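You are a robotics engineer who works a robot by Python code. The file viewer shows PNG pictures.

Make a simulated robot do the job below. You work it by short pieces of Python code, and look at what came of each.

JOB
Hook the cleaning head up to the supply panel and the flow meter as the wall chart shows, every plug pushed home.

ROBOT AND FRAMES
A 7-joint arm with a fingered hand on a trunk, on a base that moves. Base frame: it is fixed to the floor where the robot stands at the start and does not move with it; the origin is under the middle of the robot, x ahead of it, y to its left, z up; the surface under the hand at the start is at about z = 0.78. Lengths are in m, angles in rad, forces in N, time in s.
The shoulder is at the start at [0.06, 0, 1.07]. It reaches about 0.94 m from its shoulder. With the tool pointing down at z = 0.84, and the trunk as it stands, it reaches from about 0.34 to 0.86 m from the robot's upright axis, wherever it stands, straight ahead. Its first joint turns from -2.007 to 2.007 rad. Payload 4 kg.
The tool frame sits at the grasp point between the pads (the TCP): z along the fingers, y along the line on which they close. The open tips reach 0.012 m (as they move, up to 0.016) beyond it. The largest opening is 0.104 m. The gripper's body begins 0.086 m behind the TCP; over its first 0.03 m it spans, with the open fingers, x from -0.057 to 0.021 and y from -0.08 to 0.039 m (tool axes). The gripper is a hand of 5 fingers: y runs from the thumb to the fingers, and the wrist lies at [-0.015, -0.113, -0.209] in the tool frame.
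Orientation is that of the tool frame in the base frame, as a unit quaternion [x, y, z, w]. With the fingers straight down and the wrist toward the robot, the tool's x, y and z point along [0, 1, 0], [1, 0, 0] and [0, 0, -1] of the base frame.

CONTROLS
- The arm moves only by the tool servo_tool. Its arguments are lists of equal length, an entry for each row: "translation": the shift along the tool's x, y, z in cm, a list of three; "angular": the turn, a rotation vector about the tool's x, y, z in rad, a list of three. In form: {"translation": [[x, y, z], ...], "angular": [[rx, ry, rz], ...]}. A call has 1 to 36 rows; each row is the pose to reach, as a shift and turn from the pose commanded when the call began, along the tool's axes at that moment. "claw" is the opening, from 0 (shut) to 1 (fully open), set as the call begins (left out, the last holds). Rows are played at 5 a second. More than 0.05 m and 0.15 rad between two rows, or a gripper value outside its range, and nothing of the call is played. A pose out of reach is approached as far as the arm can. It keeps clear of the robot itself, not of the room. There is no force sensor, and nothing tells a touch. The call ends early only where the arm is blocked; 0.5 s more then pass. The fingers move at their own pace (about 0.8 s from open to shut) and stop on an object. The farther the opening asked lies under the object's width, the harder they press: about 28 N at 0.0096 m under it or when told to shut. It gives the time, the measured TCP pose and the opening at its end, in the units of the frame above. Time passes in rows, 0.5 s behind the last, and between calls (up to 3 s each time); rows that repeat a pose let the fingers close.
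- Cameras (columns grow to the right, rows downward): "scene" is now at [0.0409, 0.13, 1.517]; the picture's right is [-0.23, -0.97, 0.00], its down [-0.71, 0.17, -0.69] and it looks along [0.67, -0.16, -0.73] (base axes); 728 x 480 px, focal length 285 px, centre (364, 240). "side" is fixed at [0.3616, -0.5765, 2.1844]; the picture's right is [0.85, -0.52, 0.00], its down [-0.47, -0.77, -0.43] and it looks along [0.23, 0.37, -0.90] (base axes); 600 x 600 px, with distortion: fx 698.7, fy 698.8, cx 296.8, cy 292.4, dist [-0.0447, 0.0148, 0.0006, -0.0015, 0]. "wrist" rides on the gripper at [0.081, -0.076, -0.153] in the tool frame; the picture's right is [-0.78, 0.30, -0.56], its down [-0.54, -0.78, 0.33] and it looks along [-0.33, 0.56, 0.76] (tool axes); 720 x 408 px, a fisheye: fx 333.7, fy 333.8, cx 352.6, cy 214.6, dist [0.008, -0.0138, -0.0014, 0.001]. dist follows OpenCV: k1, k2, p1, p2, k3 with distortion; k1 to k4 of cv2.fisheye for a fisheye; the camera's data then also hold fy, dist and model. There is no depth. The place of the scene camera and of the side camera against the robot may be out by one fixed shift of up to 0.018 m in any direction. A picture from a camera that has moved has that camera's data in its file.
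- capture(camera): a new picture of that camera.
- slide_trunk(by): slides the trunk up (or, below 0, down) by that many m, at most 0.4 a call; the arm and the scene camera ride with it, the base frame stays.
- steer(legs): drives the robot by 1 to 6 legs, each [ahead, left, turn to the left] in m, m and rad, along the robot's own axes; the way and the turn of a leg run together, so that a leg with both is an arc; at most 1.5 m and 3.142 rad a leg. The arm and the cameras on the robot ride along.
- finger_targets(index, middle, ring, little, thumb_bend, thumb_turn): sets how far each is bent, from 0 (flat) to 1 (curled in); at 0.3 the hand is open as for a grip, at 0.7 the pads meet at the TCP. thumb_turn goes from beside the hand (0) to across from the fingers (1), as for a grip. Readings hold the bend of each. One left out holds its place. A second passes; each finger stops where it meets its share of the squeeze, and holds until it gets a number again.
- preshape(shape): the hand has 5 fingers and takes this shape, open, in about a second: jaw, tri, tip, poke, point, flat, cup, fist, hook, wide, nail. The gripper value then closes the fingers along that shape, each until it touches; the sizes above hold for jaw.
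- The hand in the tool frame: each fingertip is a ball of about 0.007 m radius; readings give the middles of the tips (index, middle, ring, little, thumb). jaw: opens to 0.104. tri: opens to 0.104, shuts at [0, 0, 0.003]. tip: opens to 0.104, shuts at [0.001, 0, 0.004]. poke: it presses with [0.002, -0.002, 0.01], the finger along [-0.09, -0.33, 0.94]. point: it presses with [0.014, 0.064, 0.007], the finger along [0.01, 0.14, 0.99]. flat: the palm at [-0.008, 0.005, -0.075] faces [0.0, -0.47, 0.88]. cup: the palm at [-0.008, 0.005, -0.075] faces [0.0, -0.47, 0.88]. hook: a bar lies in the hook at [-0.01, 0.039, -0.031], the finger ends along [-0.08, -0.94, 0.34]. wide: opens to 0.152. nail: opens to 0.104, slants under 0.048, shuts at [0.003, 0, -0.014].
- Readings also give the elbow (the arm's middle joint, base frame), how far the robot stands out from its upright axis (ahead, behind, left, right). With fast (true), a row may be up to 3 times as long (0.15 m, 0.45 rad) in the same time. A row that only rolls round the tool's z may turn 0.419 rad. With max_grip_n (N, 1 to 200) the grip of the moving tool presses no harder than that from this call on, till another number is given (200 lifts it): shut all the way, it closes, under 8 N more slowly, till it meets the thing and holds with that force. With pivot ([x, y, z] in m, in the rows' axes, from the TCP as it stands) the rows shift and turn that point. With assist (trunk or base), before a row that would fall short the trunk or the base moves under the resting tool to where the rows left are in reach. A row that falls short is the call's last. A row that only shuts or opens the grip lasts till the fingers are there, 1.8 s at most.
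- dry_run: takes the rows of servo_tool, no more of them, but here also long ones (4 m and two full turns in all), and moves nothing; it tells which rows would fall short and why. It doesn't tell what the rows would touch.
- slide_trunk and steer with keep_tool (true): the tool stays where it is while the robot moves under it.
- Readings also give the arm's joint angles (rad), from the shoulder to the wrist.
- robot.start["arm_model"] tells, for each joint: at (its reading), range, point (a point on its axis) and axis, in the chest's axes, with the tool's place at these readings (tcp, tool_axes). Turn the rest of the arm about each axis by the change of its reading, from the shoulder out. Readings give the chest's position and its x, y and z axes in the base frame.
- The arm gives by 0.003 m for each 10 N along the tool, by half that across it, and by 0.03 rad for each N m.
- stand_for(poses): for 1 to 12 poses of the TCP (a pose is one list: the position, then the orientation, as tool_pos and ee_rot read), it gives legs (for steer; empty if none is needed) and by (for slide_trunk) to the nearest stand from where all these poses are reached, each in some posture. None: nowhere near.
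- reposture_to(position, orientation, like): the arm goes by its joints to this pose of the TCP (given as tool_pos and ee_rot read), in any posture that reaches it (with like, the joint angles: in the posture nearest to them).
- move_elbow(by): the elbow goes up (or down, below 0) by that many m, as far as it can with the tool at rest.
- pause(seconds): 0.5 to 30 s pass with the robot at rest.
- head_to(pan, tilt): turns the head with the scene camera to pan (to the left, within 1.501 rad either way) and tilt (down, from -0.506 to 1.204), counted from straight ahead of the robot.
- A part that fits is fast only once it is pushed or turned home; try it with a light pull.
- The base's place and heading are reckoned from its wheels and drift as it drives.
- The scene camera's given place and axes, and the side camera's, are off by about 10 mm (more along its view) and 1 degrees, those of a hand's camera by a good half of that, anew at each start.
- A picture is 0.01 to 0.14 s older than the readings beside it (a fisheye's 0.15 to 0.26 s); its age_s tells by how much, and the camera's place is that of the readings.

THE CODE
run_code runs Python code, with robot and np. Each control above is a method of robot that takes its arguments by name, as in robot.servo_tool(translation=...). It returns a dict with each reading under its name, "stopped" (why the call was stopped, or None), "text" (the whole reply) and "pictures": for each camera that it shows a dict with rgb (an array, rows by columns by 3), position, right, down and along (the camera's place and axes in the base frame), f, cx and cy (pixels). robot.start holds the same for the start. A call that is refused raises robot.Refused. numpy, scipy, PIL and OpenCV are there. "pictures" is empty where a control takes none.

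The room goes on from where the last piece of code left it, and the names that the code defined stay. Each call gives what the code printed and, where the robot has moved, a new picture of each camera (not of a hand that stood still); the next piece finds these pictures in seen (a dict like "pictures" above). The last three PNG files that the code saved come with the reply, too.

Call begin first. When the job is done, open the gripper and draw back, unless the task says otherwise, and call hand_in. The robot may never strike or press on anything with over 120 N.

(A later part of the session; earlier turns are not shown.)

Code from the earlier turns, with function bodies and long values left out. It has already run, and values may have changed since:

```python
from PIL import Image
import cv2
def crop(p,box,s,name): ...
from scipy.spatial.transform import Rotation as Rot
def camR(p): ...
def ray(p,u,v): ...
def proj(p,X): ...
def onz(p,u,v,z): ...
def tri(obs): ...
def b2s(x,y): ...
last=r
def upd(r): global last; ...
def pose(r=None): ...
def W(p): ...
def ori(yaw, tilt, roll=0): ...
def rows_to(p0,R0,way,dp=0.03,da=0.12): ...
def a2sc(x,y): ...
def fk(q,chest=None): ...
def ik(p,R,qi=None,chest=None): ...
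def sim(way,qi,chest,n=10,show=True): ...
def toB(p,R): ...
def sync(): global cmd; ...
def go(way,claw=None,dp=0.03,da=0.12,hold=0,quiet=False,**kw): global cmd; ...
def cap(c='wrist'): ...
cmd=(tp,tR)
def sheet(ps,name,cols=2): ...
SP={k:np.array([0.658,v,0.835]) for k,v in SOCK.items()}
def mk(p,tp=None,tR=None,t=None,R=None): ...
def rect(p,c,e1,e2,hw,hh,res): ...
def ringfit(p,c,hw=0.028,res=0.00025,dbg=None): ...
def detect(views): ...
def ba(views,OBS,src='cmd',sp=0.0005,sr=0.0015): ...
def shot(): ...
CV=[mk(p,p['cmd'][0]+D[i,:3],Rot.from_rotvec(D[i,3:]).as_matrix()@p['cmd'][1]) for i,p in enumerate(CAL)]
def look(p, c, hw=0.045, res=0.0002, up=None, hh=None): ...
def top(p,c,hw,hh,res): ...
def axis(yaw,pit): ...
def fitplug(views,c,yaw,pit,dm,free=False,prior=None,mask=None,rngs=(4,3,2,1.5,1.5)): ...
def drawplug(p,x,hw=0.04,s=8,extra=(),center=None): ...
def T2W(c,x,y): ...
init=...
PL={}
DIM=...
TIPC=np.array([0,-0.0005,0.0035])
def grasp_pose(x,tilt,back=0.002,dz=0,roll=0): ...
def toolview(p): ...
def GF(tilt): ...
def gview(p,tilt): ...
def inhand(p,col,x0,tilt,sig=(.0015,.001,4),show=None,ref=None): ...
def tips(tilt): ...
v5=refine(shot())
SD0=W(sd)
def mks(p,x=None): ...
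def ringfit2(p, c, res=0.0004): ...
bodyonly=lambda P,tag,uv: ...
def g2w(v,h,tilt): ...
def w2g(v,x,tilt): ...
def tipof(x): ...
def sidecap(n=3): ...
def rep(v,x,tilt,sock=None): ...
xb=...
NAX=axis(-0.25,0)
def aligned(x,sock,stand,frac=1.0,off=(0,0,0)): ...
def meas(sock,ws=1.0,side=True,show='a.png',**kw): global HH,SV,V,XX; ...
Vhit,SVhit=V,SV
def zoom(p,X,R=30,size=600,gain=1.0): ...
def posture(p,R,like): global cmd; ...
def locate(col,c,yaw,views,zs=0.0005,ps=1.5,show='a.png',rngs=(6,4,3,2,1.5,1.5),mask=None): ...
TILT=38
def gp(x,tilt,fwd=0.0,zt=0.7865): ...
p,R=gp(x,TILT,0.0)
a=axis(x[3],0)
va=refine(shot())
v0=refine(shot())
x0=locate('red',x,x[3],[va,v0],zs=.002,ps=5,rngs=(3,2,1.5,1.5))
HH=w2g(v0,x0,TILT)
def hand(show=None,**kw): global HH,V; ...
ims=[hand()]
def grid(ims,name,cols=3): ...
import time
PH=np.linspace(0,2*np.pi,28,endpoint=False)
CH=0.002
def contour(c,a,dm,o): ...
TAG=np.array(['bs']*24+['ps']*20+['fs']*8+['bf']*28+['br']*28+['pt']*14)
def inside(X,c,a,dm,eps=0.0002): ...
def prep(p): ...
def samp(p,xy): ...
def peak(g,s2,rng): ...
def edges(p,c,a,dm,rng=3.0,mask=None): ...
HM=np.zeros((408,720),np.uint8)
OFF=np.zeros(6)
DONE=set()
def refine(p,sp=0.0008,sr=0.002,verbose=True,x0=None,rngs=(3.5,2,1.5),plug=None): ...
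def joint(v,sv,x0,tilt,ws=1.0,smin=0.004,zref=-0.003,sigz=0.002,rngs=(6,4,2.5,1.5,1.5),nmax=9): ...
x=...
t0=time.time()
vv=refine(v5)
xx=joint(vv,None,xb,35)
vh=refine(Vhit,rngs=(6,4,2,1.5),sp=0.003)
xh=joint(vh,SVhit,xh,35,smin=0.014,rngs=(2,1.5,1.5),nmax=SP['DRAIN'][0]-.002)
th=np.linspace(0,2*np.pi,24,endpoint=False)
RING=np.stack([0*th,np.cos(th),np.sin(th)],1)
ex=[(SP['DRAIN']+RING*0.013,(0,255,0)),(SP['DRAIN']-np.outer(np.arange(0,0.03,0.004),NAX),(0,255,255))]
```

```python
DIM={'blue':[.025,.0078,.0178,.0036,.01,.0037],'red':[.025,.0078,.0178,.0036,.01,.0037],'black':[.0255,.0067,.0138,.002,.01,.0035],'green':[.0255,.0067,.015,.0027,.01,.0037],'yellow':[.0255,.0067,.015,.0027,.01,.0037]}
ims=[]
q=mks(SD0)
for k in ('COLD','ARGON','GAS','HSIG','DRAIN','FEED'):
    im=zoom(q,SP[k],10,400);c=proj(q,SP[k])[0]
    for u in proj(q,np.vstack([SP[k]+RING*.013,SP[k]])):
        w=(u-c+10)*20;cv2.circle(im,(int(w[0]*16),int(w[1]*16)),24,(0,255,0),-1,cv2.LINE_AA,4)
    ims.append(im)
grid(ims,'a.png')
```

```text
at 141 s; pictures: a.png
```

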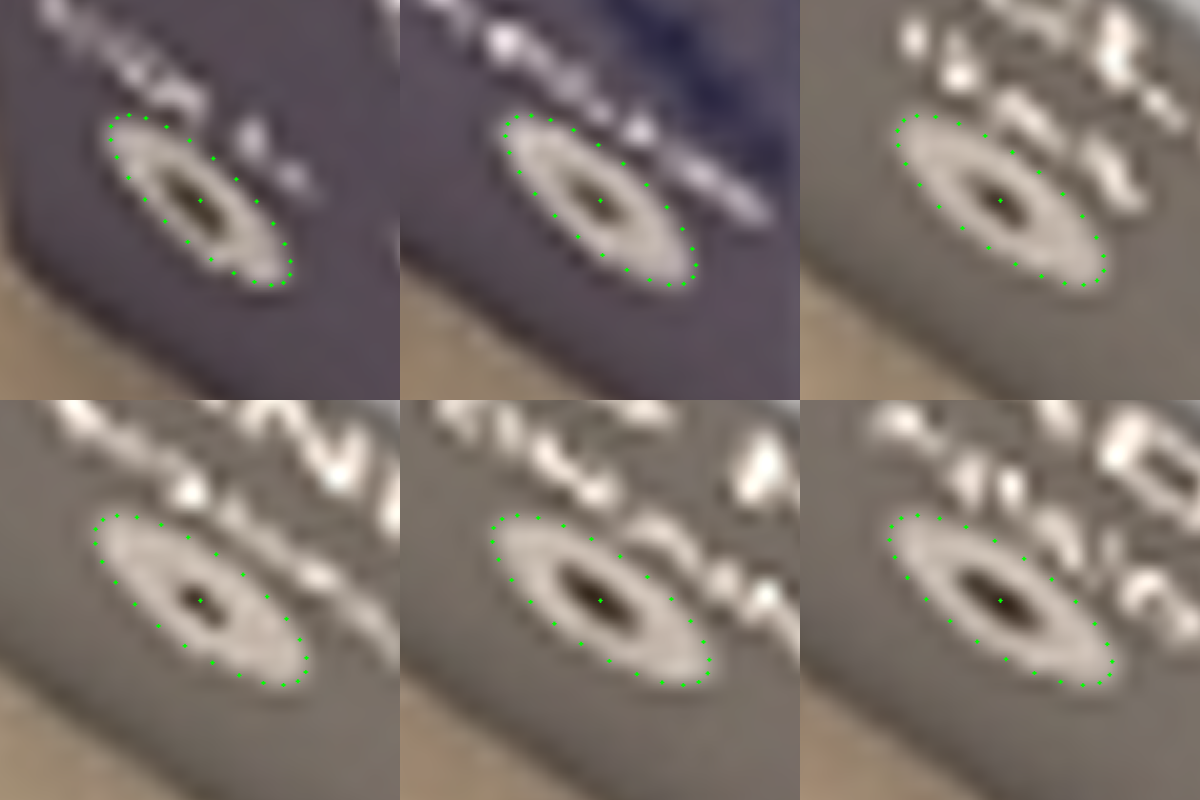

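```python
HH[5:]=DIM['red']
def hand_for(h,sock,stand,roll,off=(0,0,0)):
    # hand pose that puts the held plug on the socket's axis
    a=axis(h[3],h[4]);rv=np.cross(a,[1,0,0]);n=np.linalg.norm(rv);Q=Rot.from_rotvec(rv/max(n,1e-9)*np.arccos(a[0])).as_matrix()
    M=Rot.from_euler('z',-0.25,degrees=True).as_matrix()@Rot.from_euler('x',roll,degrees=True).as_matrix()@Q
    return SP[sock]-NAX*stand+np.array(off)-M@tipof(h),M@GF(TILT)
LOG=[]
def meas(sock,ws=1.0,side=True,smin=0.002,pr=True,**kw):
    global HH,V,SV,XX,OFF
    p=cap();SV=mks(cap('side')) if side else None;t0=time.time()
    q=mk(p);q['ep'],q['eR']=p['cmd'][0]+OFF[:3],p['cmd'][1]
    V=refine(p,plug=g2w(q,HH,TILT),verbose=pr,**{k:kw.pop(k) for k in ('sp','rr') if k in kw and k=='sp'})
    x=g2w(V,HH,TILT);XX=joint(V,None,x,TILT,**kw)
    if pr: print('wrist:',end='');rep(V,XX,TILT,sock)
    if side:
        kw['rngs']=(4,2.5,1.5,1.5);XX=joint(V,SV,XX,TILT,ws,smin=smin,**kw)
        if pr: print('both: ',end='');rep(V,XX,TILT,sock)
    HH=w2g(V,XX,TILT);LOG.append((sock,V,SV,XX.copy(),last['clock']))
    return XX
def show(items,name='a.png',hw=0.035):
    rows=[]
    for sock,v,sv,x,t in items:
        ex=[(SP[sock]+RING*0.013,(0,255,0)),(SP[sock]-np.outer(np.arange(0,0.03,0.004),NAX),(0,255,255))] if sock else []
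        c=x[:3]+axis(x[3],x[4])*.012
        a=drawplug(v,x,hw=hw,extra=ex,center=c);b=drawplug(sv,x,hw=hw*1.1,extra=ex,center=c) if sv is not None else a*0
        rows.append(np.vstack([a,b]))
    Image.fromarray(np.hstack(rows)).save(name)
ROLL=-20
p,R=hand_for(HH,'DRAIN',0.03,ROLL)
go([((cmd[0]+p)/2+[-.01,0,.005],Rot.from_matrix([cmd[1],R]).mean().as_matrix()),(p,R)],claw=0.0,max_grip_n=15,dp=0.02,da=0.12,hold=1);tips(TILT)
x=meas('DRAIN')
go(aligned(x,'DRAIN',0.015),hold=1);x=meas('DRAIN');print(last['clock'])
show(LOG[-2:])
```

```text
at [ 0.5954 -0.5762  0.8386] err mm [ 0.4 -0.4  0.3] deg [-0.26 -0.03 -0.12] gap 0.0121 q [0.017, 1.314, -0.405, 1.545, 1.154, -0.611, 0.391]
tips [[3.8, -12.2, -2.2], [4.1, 13.9, -0.6]] gap 0.0121 [0.66, 1.0, 1.0, 1.0, 0.66, 1.0]
refine ['GAS', 'HSIG', 'DRAIN', 'FEED'] [ 0.3 -0.2  0.4  0.7 -0.  -0.8] med 0.13
wrist:c(grip) [ 0.   2.1 -1. ] yaw,pit(grip) [-6.3 13.2] | W yaw,pit [-4.8  4.3] tip-sock [-29.   -0.2   3.5]
both: c(grip) [ 0.7  1.1 -3.1] yaw,pit(grip) [-6.2 12.9] | W yaw,pit [-4.9  4. ] tip-sock [-28.8  -2.    1.6]
at [ 0.6097 -0.577   0.8399] err mm [ 1.  -0.8  1.1] deg [ 0.03  0.11 -0.26] gap 0.0132 q [0.028, 1.304, -0.421, 1.515, 1.11, -0.539, 0.314]
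refine ['GAS', 'HSIG', 'DRAIN', 'FEED'] [ 0.5 -0.2  0.8  1.1  0.1 -1.3] med 0.13
wrist:c(grip) [ 0.4  1.5 -2.1] yaw,pit(grip) [-6.7 13.9] | W yaw,pit [-0.3  1.1] tip-sock [-15.    0.8   1.8]
both: c(grip) [ 0.9  0.9 -3.5] yaw,pit(grip) [-6.2 15.1] | W yaw,pit [0.6 2. ] tip-sock [-14.8   0.2   1.1]
144.5
at 145 s; pictures: scene, wrist, side, a.png
```

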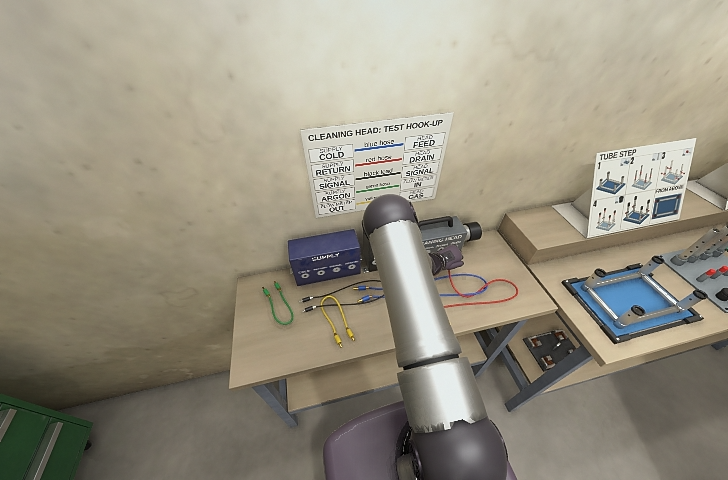

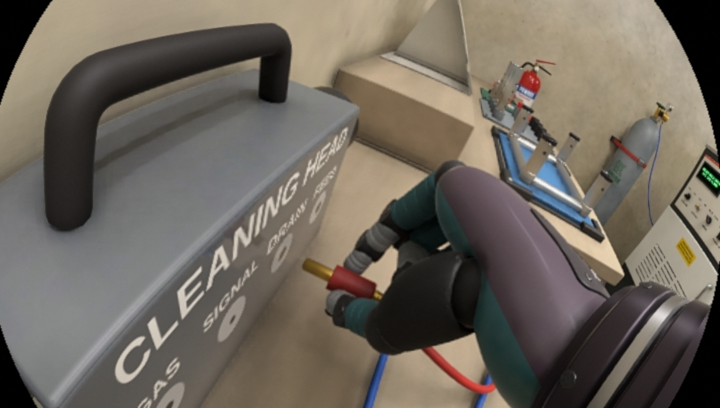

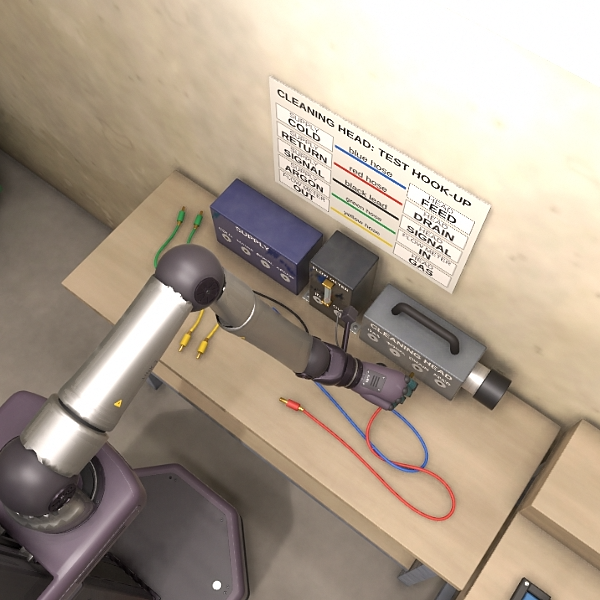

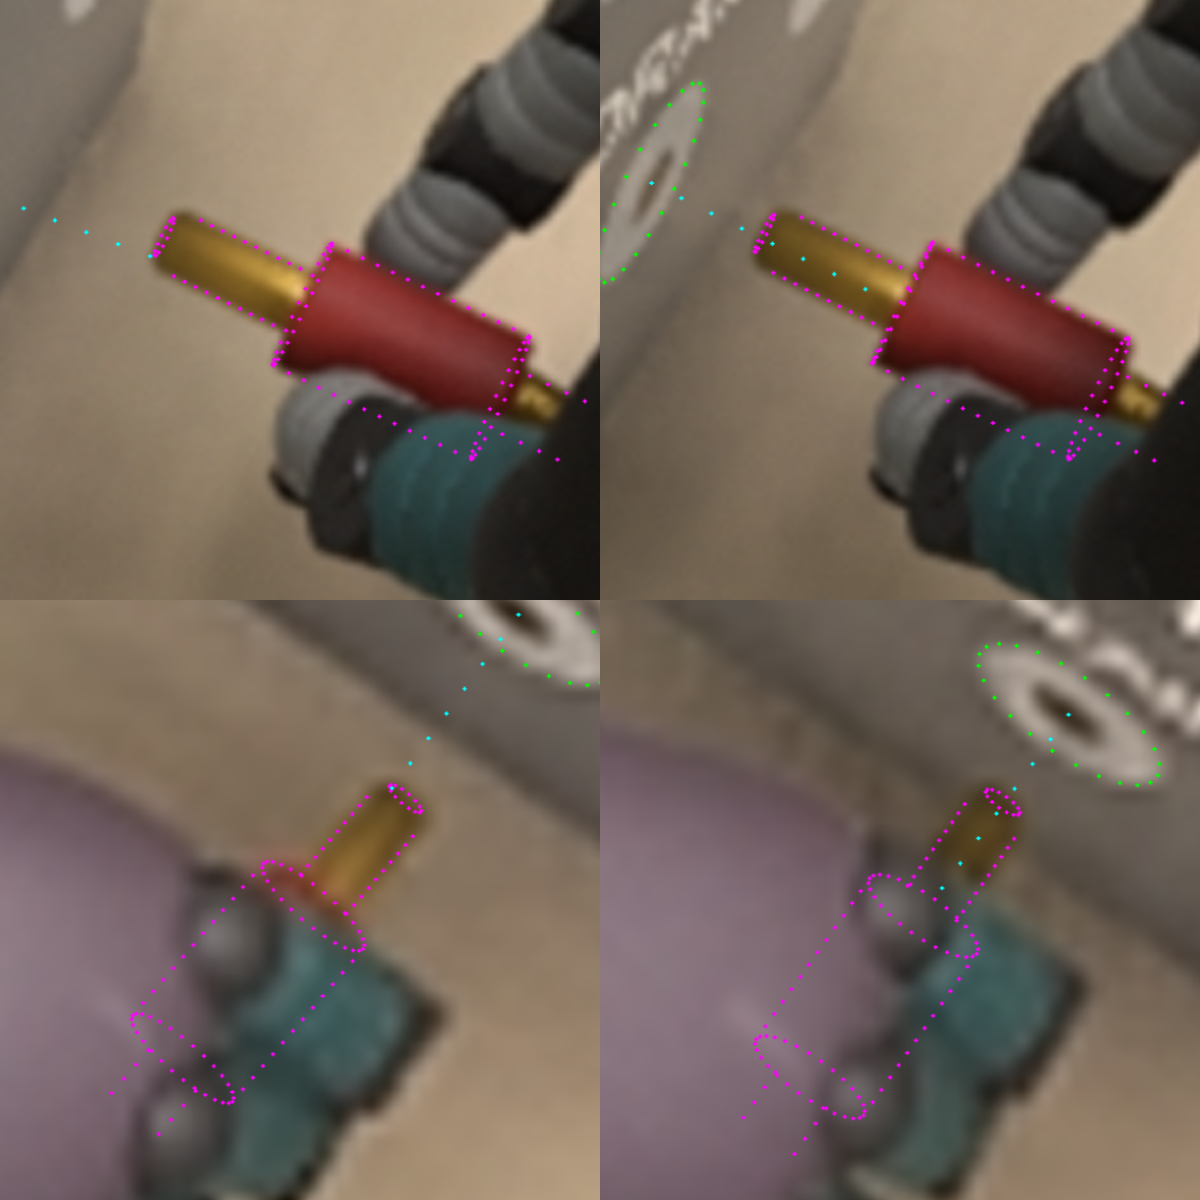

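```python
def approach(sock,stands=(0.010,0.004),over=0.002,smin=0.017,lead=(0,0,-0.0002),frac=(0.6,0)):
    global OFF
    x=meas(sock,smin=smin)
    for s,fr in zip(stands,frac):
        go(aligned(x,sock,s,frac=fr),dp=0.008,hold=1,quiet=True);x=meas(sock,smin=smin);OFF=V['off'].copy()
    e=tipof(x)-SP[sock]
    if np.hypot(e[1],e[2])>0.0012:
        go(aligned(x,sock,stands[-1],frac=0),hold=1,quiet=True);x=meas(sock,smin=smin);e=tipof(x)-SP[sock]
        if np.hypot(e[1],e[2])>0.0015: print('not settled');return x
    p1,R=aligned(x,sock,0.002,frac=0,off=lead);p2,_=aligned(x,sock,-over,frac=0,off=lead)
    go([(p1,R),(p2,R)],dp=0.002,hold=1);tips(TILT)
    x=meas(sock,smin=smin,nmax=SP[sock][0]-0.0015,sp=0.0015);print('clock',last['clock'])
    return x
x=approach('DRAIN');show(LOG[-3:],hw=.03)
```

```text
refine ['GAS', 'HSIG', 'DRAIN', 'FEED'] [ 0.4 -0.3  1.   1.1 -0.1 -1.2] med 0.13
wrist:c(grip) [ 0.4  1.5 -2.1] yaw,pit(grip) [-6.4 14.3] | W yaw,pit [0.1 1.4] tip-sock [-15.    1.    2.2]
both: c(grip) [ 0.8  1.  -3.2] yaw,pit(grip) [-6.2 14.6] | W yaw,pit [0.3 1.6] tip-sock [-14.8   0.2   1.3]
refine ['GAS', 'HSIG', 'DRAIN', 'FEED'] [-0.2 -1.2 -0.   0.5  1.   1.9] med 0.15
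wrist:c(grip) [ 0.2  1.5 -2.1] yaw,pit(grip) [-5.1 16.1] | W yaw,pit [1.7 1.5] tip-sock [-11.    0.9   0.5]
both: c(grip) [ 0.5  0.9 -3.1] yaw,pit(grip) [-5.  15.9] | W yaw,pit [1.8 1.3] tip-sock [-10.9   0.   -0.5]
refine ['HSIG', 'DRAIN', 'FEED'] [-0.7 -1.1 -0.   0.7  1.5  3.3] med 0.15
wrist:c(grip) [-0.5  1.  -2.6] yaw,pit(grip) [-2.1 18.1] | W yaw,pit [5.2 2.4] tip-sock [-5.5  2.1  1.3]
both: c(grip) [-0.4  0.7 -3.1] yaw,pit(grip) [-2.2 18. ] | W yaw,pit [5.1 2.3] tip-sock [-5.5  1.7  0.8]
refine ['HSIG', 'DRAIN', 'FEED'] [-0.5 -1.   0.2  0.9  1.5  3.4] med 0.13
wrist:c(grip) [ 0.   0.4 -3.3] yaw,pit(grip) [-2.9 18.4] | W yaw,pit [4.6 2.9] tip-sock [-3.4 -0.5  0.4]
both: c(grip) [ 0.1  0.1 -3.8] yaw,pit(grip) [-3. 18.] | W yaw,pit [4.4 2.6] tip-sock [-3.3 -1.  -0.1]
at [ 0.6276 -0.5761  0.8374] err mm [ 0.4  0.6 -0.1] deg [0.22 0.22 0.16] gap 0.0131 q [0.028, 1.323, -0.428, 1.44, 1.229, -0.499, 0.18]
tips [[2.4, -12.6, -3.4], [1.4, 12.2, -0.8]] gap 0.0131 [0.64, 1.0, 1.0, 1.0, 0.65, 1.0]
refine ['HSIG', 'DRAIN', 'FEED'] [-0.7 -0.3  0.7  0.5  1.8  3.9] med 0.13
wrist:c(grip) [-0.1  0.5 -3.2] yaw,pit(grip) [-3.7 18.7] | W yaw,pit [4.  3.4] tip-sock [1.7 1.  1.2]
both: c(grip) [ 0.2 -0.  -4.4] yaw,pit(grip) [-3.2 19.4] | W yaw,pit [4.7 3.9] tip-sock [1.6 0.5 0.5]
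clock 150.8
at 151 s; pictures: scene, wrist, side, a.png
```

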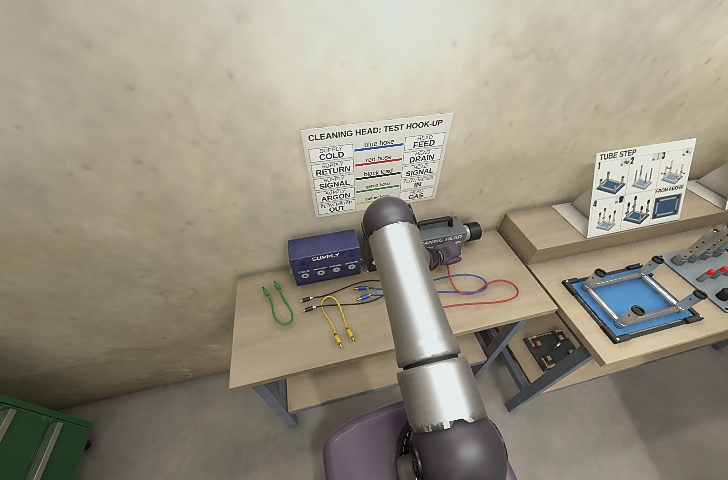

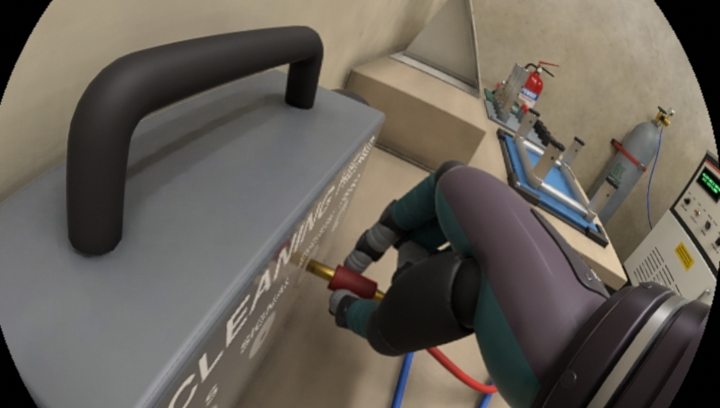

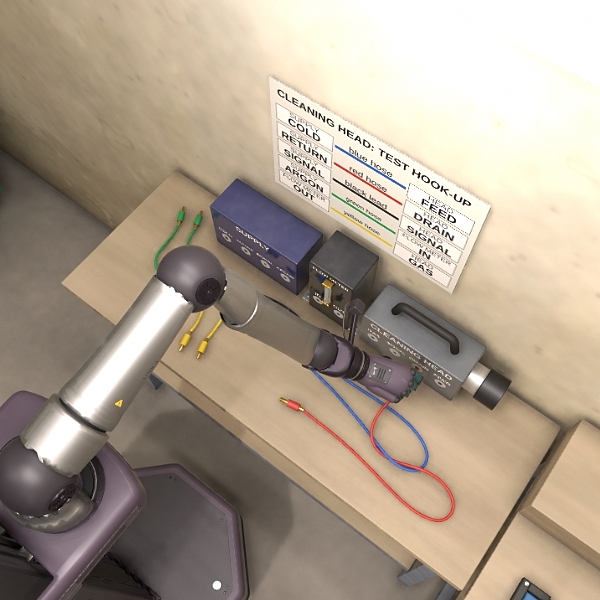

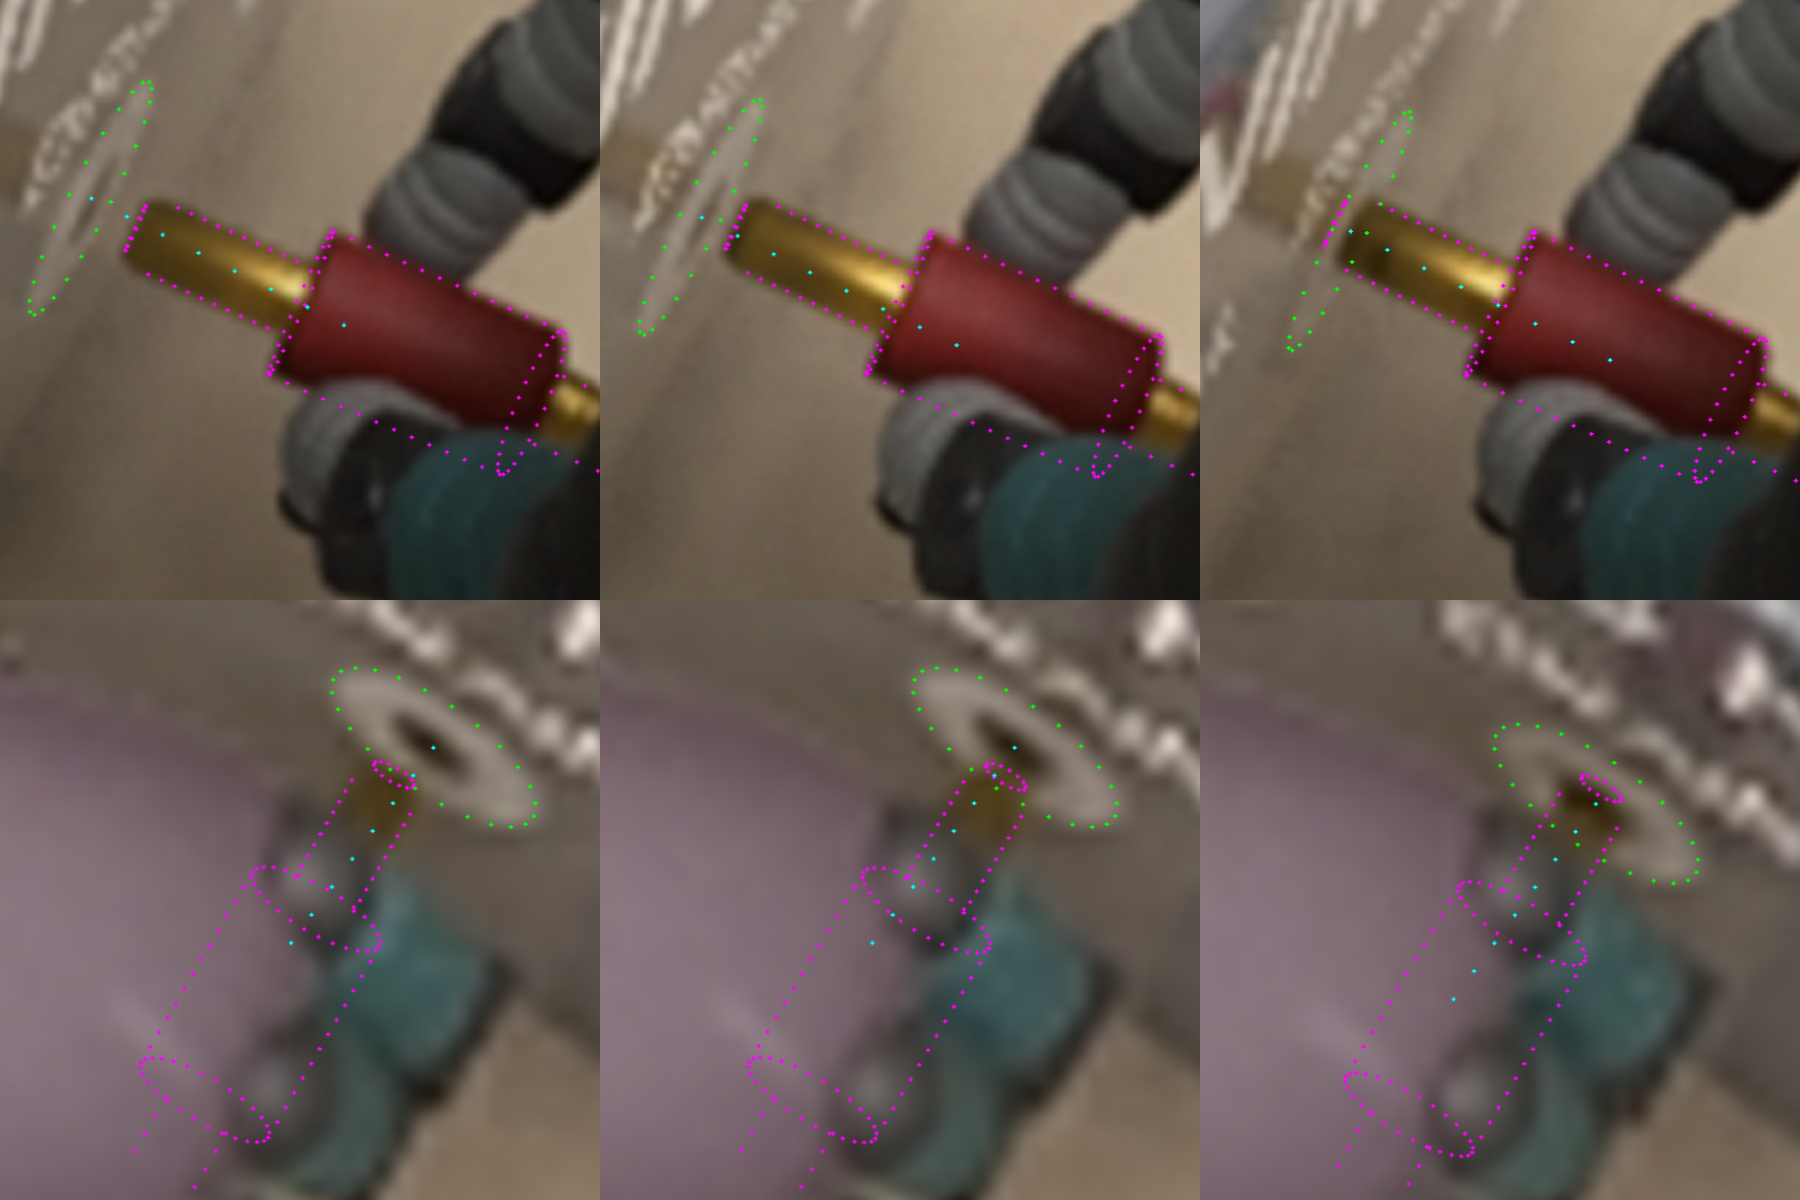

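```python
def push_to(sock,x,depth,center=1.0,dp=0.002):
    # move the hand so that the body centre lies on the axis, pin 'depth' in
    tg=SP[sock]+NAX*(depth-x[7]-x[5]/2);d=tg-x[:3];d[1:]*=center
    go((cmd[0]+d,None),dp=dp,hold=1);tips(TILT)
    return meas(sock,side=False,nmax=SP[sock][0]-0.0015,sp=0.002)
x=push_to('DRAIN',x,0.008,0.8);show(LOG[-1:],hw=.03)
```

```text
at [ 0.6317 -0.5766  0.8393] err mm [-1.7 -1.5  0.5] deg [0.36 0.33 0.14] gap 0.0134 q [0.026, 1.325, -0.426, 1.422, 1.264, -0.496, 0.141]
tips [[3.6, -13.0, -2.8], [1.4, 11.8, -0.4]] gap 0.0134 [0.65, 1.0, 1.0, 1.0, 0.66, 1.0]
refine ['HSIG', 'FEED'] [-2.2 -1.4  0.3  0.8  1.8  2.7] med 0.17
wrist:c(grip) [-0.9  0.6 -3.5] yaw,pit(grip) [-4.1 16.4] | W yaw,pit [2.8 1.4] tip-sock [5.6 1.1 0.8]
at 153 s; pictures: scene, wrist, side, a.png
```

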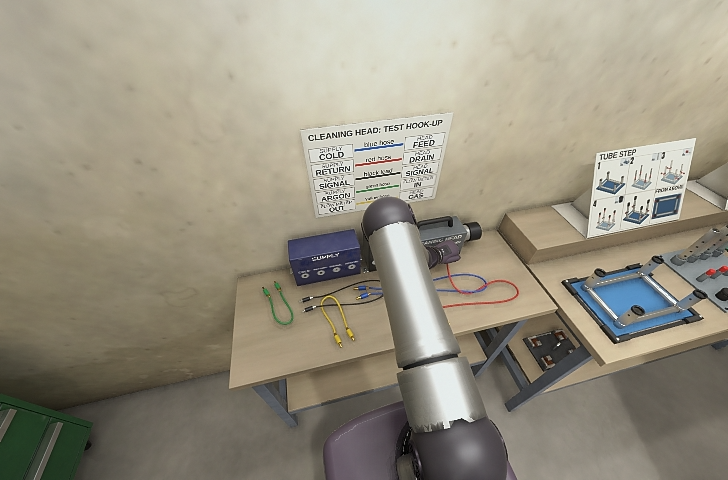

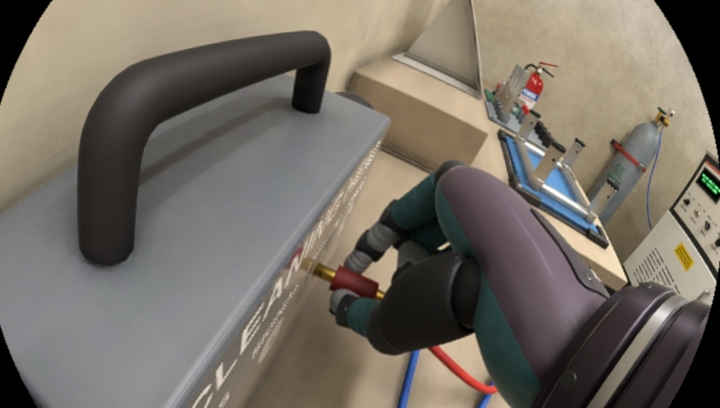

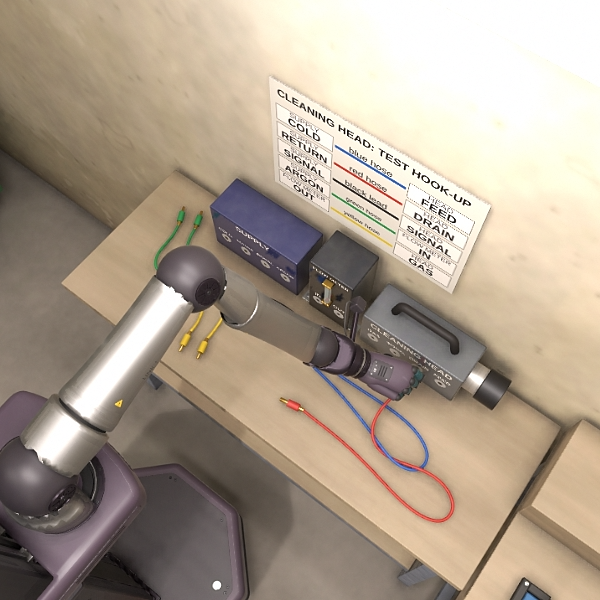

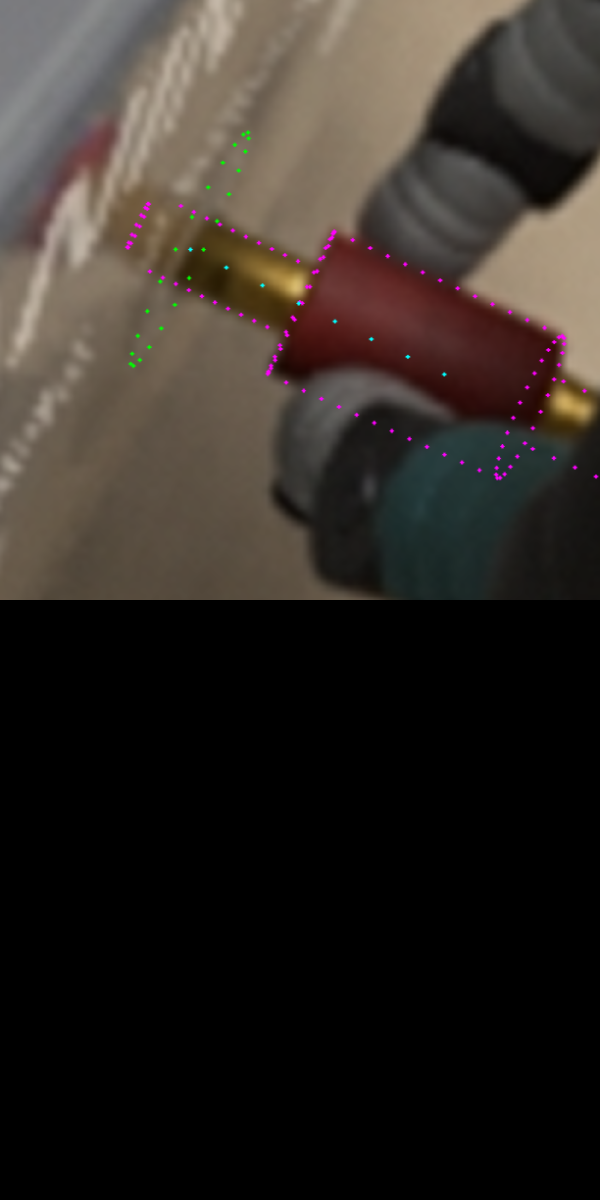

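```python
def lean(deg,x,**kw):
    global HH
    G=GF(TILT);c=cmd[0]+cmd[1]@G.T@np.array([.0025,0,-.002])
    ay=(cmd[1]@G.T)[:,1];ay=ay-NAX*(ay@NAX);ay/=np.linalg.norm(ay)
    Q=Rot.from_rotvec(-ay*np.radians(deg)).as_matrix()
    go((c+Q@(cmd[0]-c),Q@cmd[1]),da=0.04,hold=1,**kw)
    HH[4]-=deg
lean(10,x);tips(TILT)
x=meas('DRAIN',side=False,nmax=SP['DRAIN'][0]-0.0015,sp=0.002);show(LOG[-1:],hw=.03)
```

```text
at [ 0.6307 -0.5758  0.8379] err mm [-2.3 -0.6 -0.6] deg [-0.4   0.19 -0.36] gap 0.013 q [0.059, 1.358, -0.398, 1.48, 0.897, -0.637, 0.578]
tips [[4.4, -13.3, -1.5], [1.4, 11.8, -0.4]] gap 0.013 [0.66, 1.0, 1.0, 1.0, 0.66, 1.0]
refine ['HSIG', 'DRAIN', 'FEED'] [-2.6 -1.5  0.6  2.8  1.7 -2.2] med 0.18
wrist:c(grip) [-0.3 -0.3 -4. ] yaw,pit(grip) [-3.7  2.6] | W yaw,pit [ 1.3 -2.1] tip-sock [ 6.  -1.1 -1.4]
at 155 s; pictures: scene, wrist, side, a.png
```

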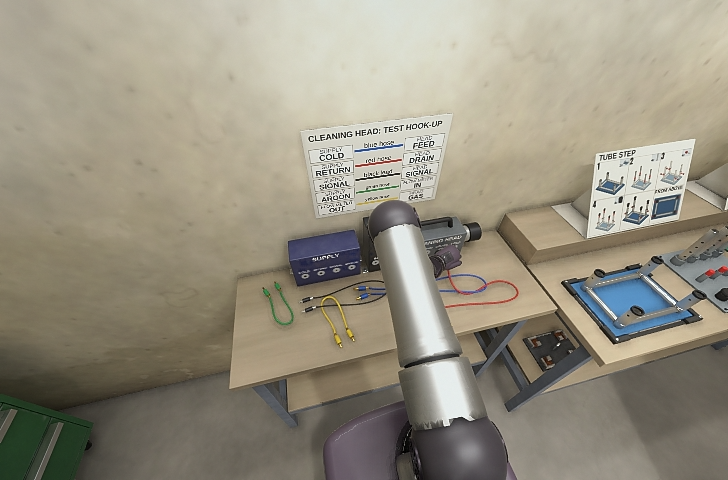

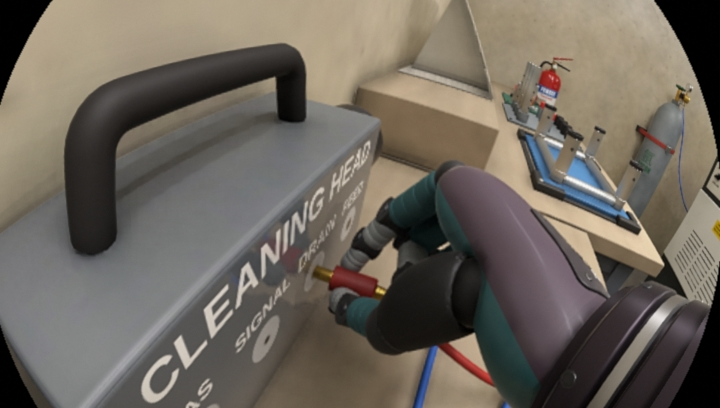

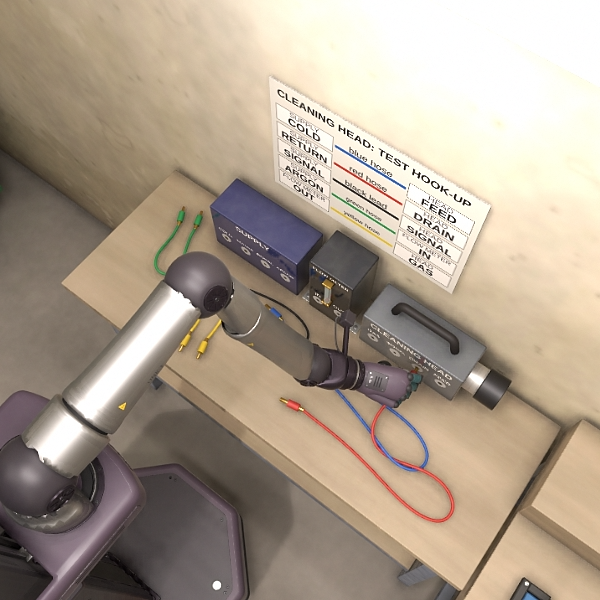

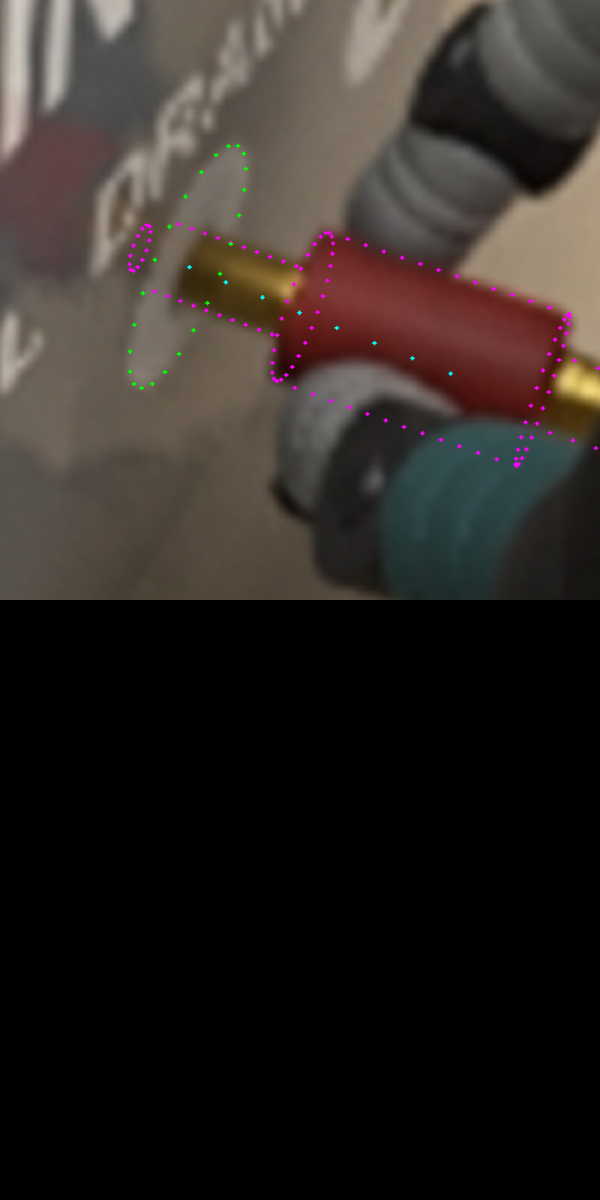

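```python
def step(sock,d,lat=(0,0),grip=None,dp=0.001):
    kw={} if grip is None else dict(claw=0.0,max_grip_n=grip)
    go((cmd[0]+NAX*d+[0,lat[0],lat[1]],None),dp=dp,hold=1,quiet=True,**kw)
    x=meas(sock,side=False,nmax=SP[sock][0]-0.0015,sp=0.004,pr=False)
    f=np.array(last['fingertips'])[[0,4]]@GF(TILT).T*1000
    print('depth %.1f'%((tipof(x)-SP[sock])[0]*1000),'c-axis',((x[:3]-SP[sock])[1:]*1000).round(1),'ang',x[3:5].round(1),'lag',(V['off'][:3]*1000).round(1),((pose()[0]-cmd[0])*1000).round(1),'grip c',(HH[:3]*1000).round(1),'tips',f.round(1).tolist(),last['finger_gap'])
    return x
x=step('DRAIN',0.003,grip=20)
x=step('DRAIN',0.003)
show(LOG[-2:],hw=.03)
```

```text
depth 10.7 c-axis [ 0.2 -0.7] ang [-1.  0.] lag [-0.7 -1.1 -0. ] [-2.9 -0.4 -1.2] grip c [-0.4  1.2 -3.1] tips [[4.2, -12.8, -1.9], [3.3, 11.5, -0.7]] 0.0117
depth 13.7 c-axis [-0.1 -1. ] ang [-1.  -0.8] lag [-0.7 -1.1 -0. ] [-3.1 -1.4  0.7] grip c [-0.4  1.  -3.6] tips [[4.2, -12.8, -1.9], [3.3, 11.5, -0.7]] 0.0117
at 156 s; pictures: scene, wrist, side, a.png
```

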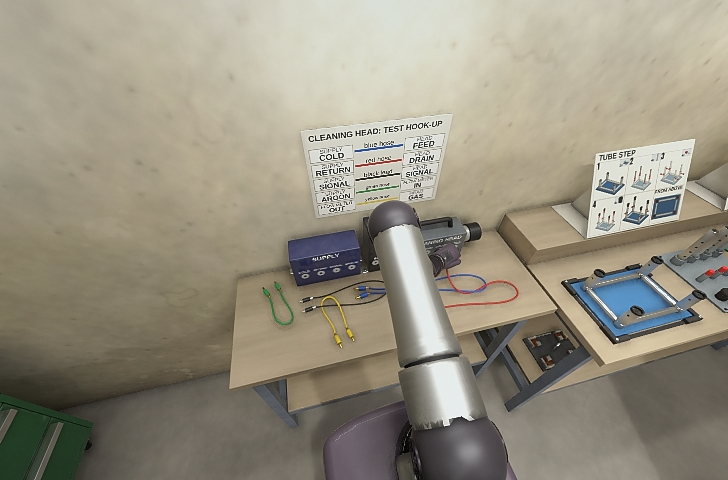

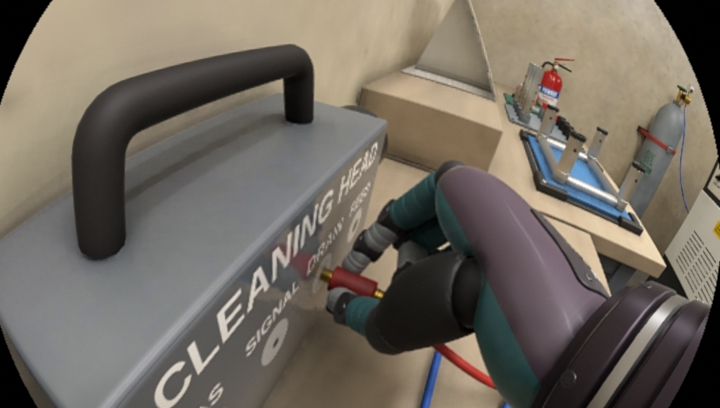

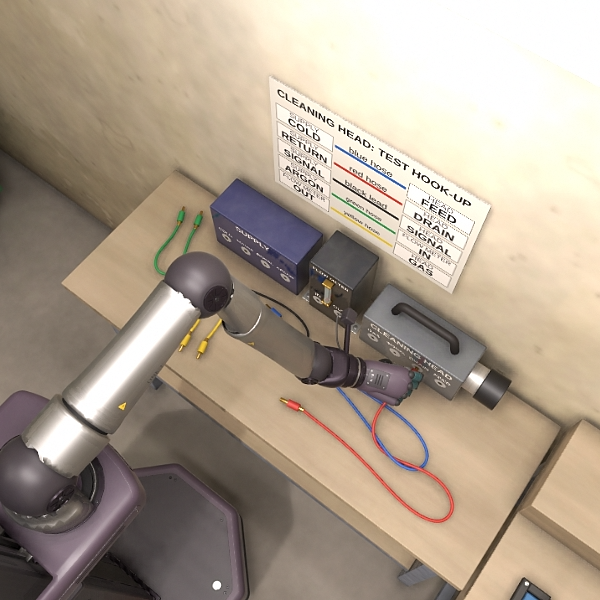

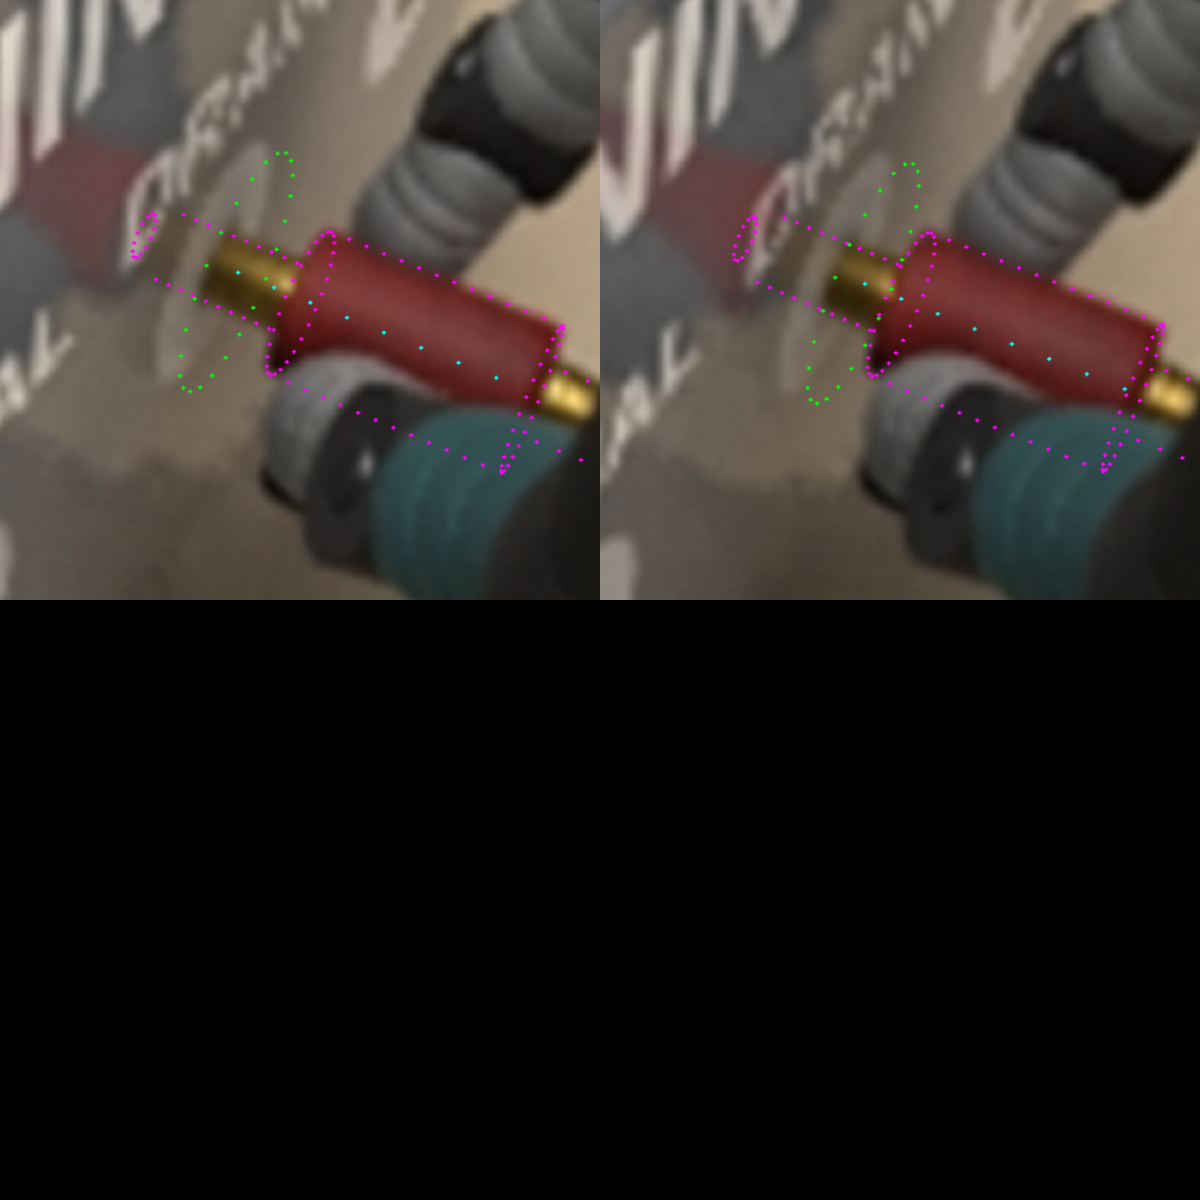

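```python
def step(sock,d,lat=(0,0),grip=None,dp=0.001):
    global OFF
    kw={} if grip is None else dict(claw=0.0,max_grip_n=grip)
    go((cmd[0]+NAX*d+[0,lat[0],lat[1]],None),dp=dp,hold=1,quiet=True,**kw)
    OFF=V['off'].copy();OFF[0]=(pose()[0]-cmd[0])[0]
    x=meas(sock,side=False,nmax=SP[sock][0]-0.0015,sp=0.002,pr=False)
    f=np.array(last['fingertips'])[[0,4]]@GF(TILT).T*1000
    print('depth %.1f'%((tipof(x)-SP[sock])[0]*1000),'c-axis',((x[:3]-SP[sock])[1:]*1000).round(1),'ang',x[3:5].round(1),'lag',(V['off'][:3]*1000).round(1),((pose()[0]-cmd[0])*1000).round(1),'grip c',(HH[:3]*1000).round(1),'tips',f.round(1).tolist(),last['finger_gap'])
    return x
x=step('DRAIN',0.003)
x=step('DRAIN',0.0025)
x=step('DRAIN',0.002)
show(LOG[-3:],hw=.03)
```

```text
depth 10.9 c-axis [ 0.2 -0.1] ang [-2.2 -1.8] lag [-5.9 -0.8  0.7] [-4.8 -0.7 -0.5] grip c [-1.   1.  -3.5] tips [[3.5, -12.2, -1.2], [3.3, 11.5, -0.7]] 0.0118
depth 12.5 c-axis [0.7 0.7] ang [-1.3 -0.5] lag [-6.  -0.9  1.3] [-6.8 -0.  -0.1] grip c [-1.9  1.5 -3.1] tips [[2.7, -12.1, -2.0], [3.2, 12.8, -2.7]] 0.0113
depth 12.7 c-axis [0.5 0.3] ang [-2.3 -2.2] lag [-7.6 -0.2  1.6] [-8.3  0.1 -0.1] grip c [-2.   1.  -4.1] tips [[3.3, -12.0, -2.3], [3.2, 12.8, -2.7]] 0.011
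at 159 s; pictures: scene, wrist, side, a.png
```

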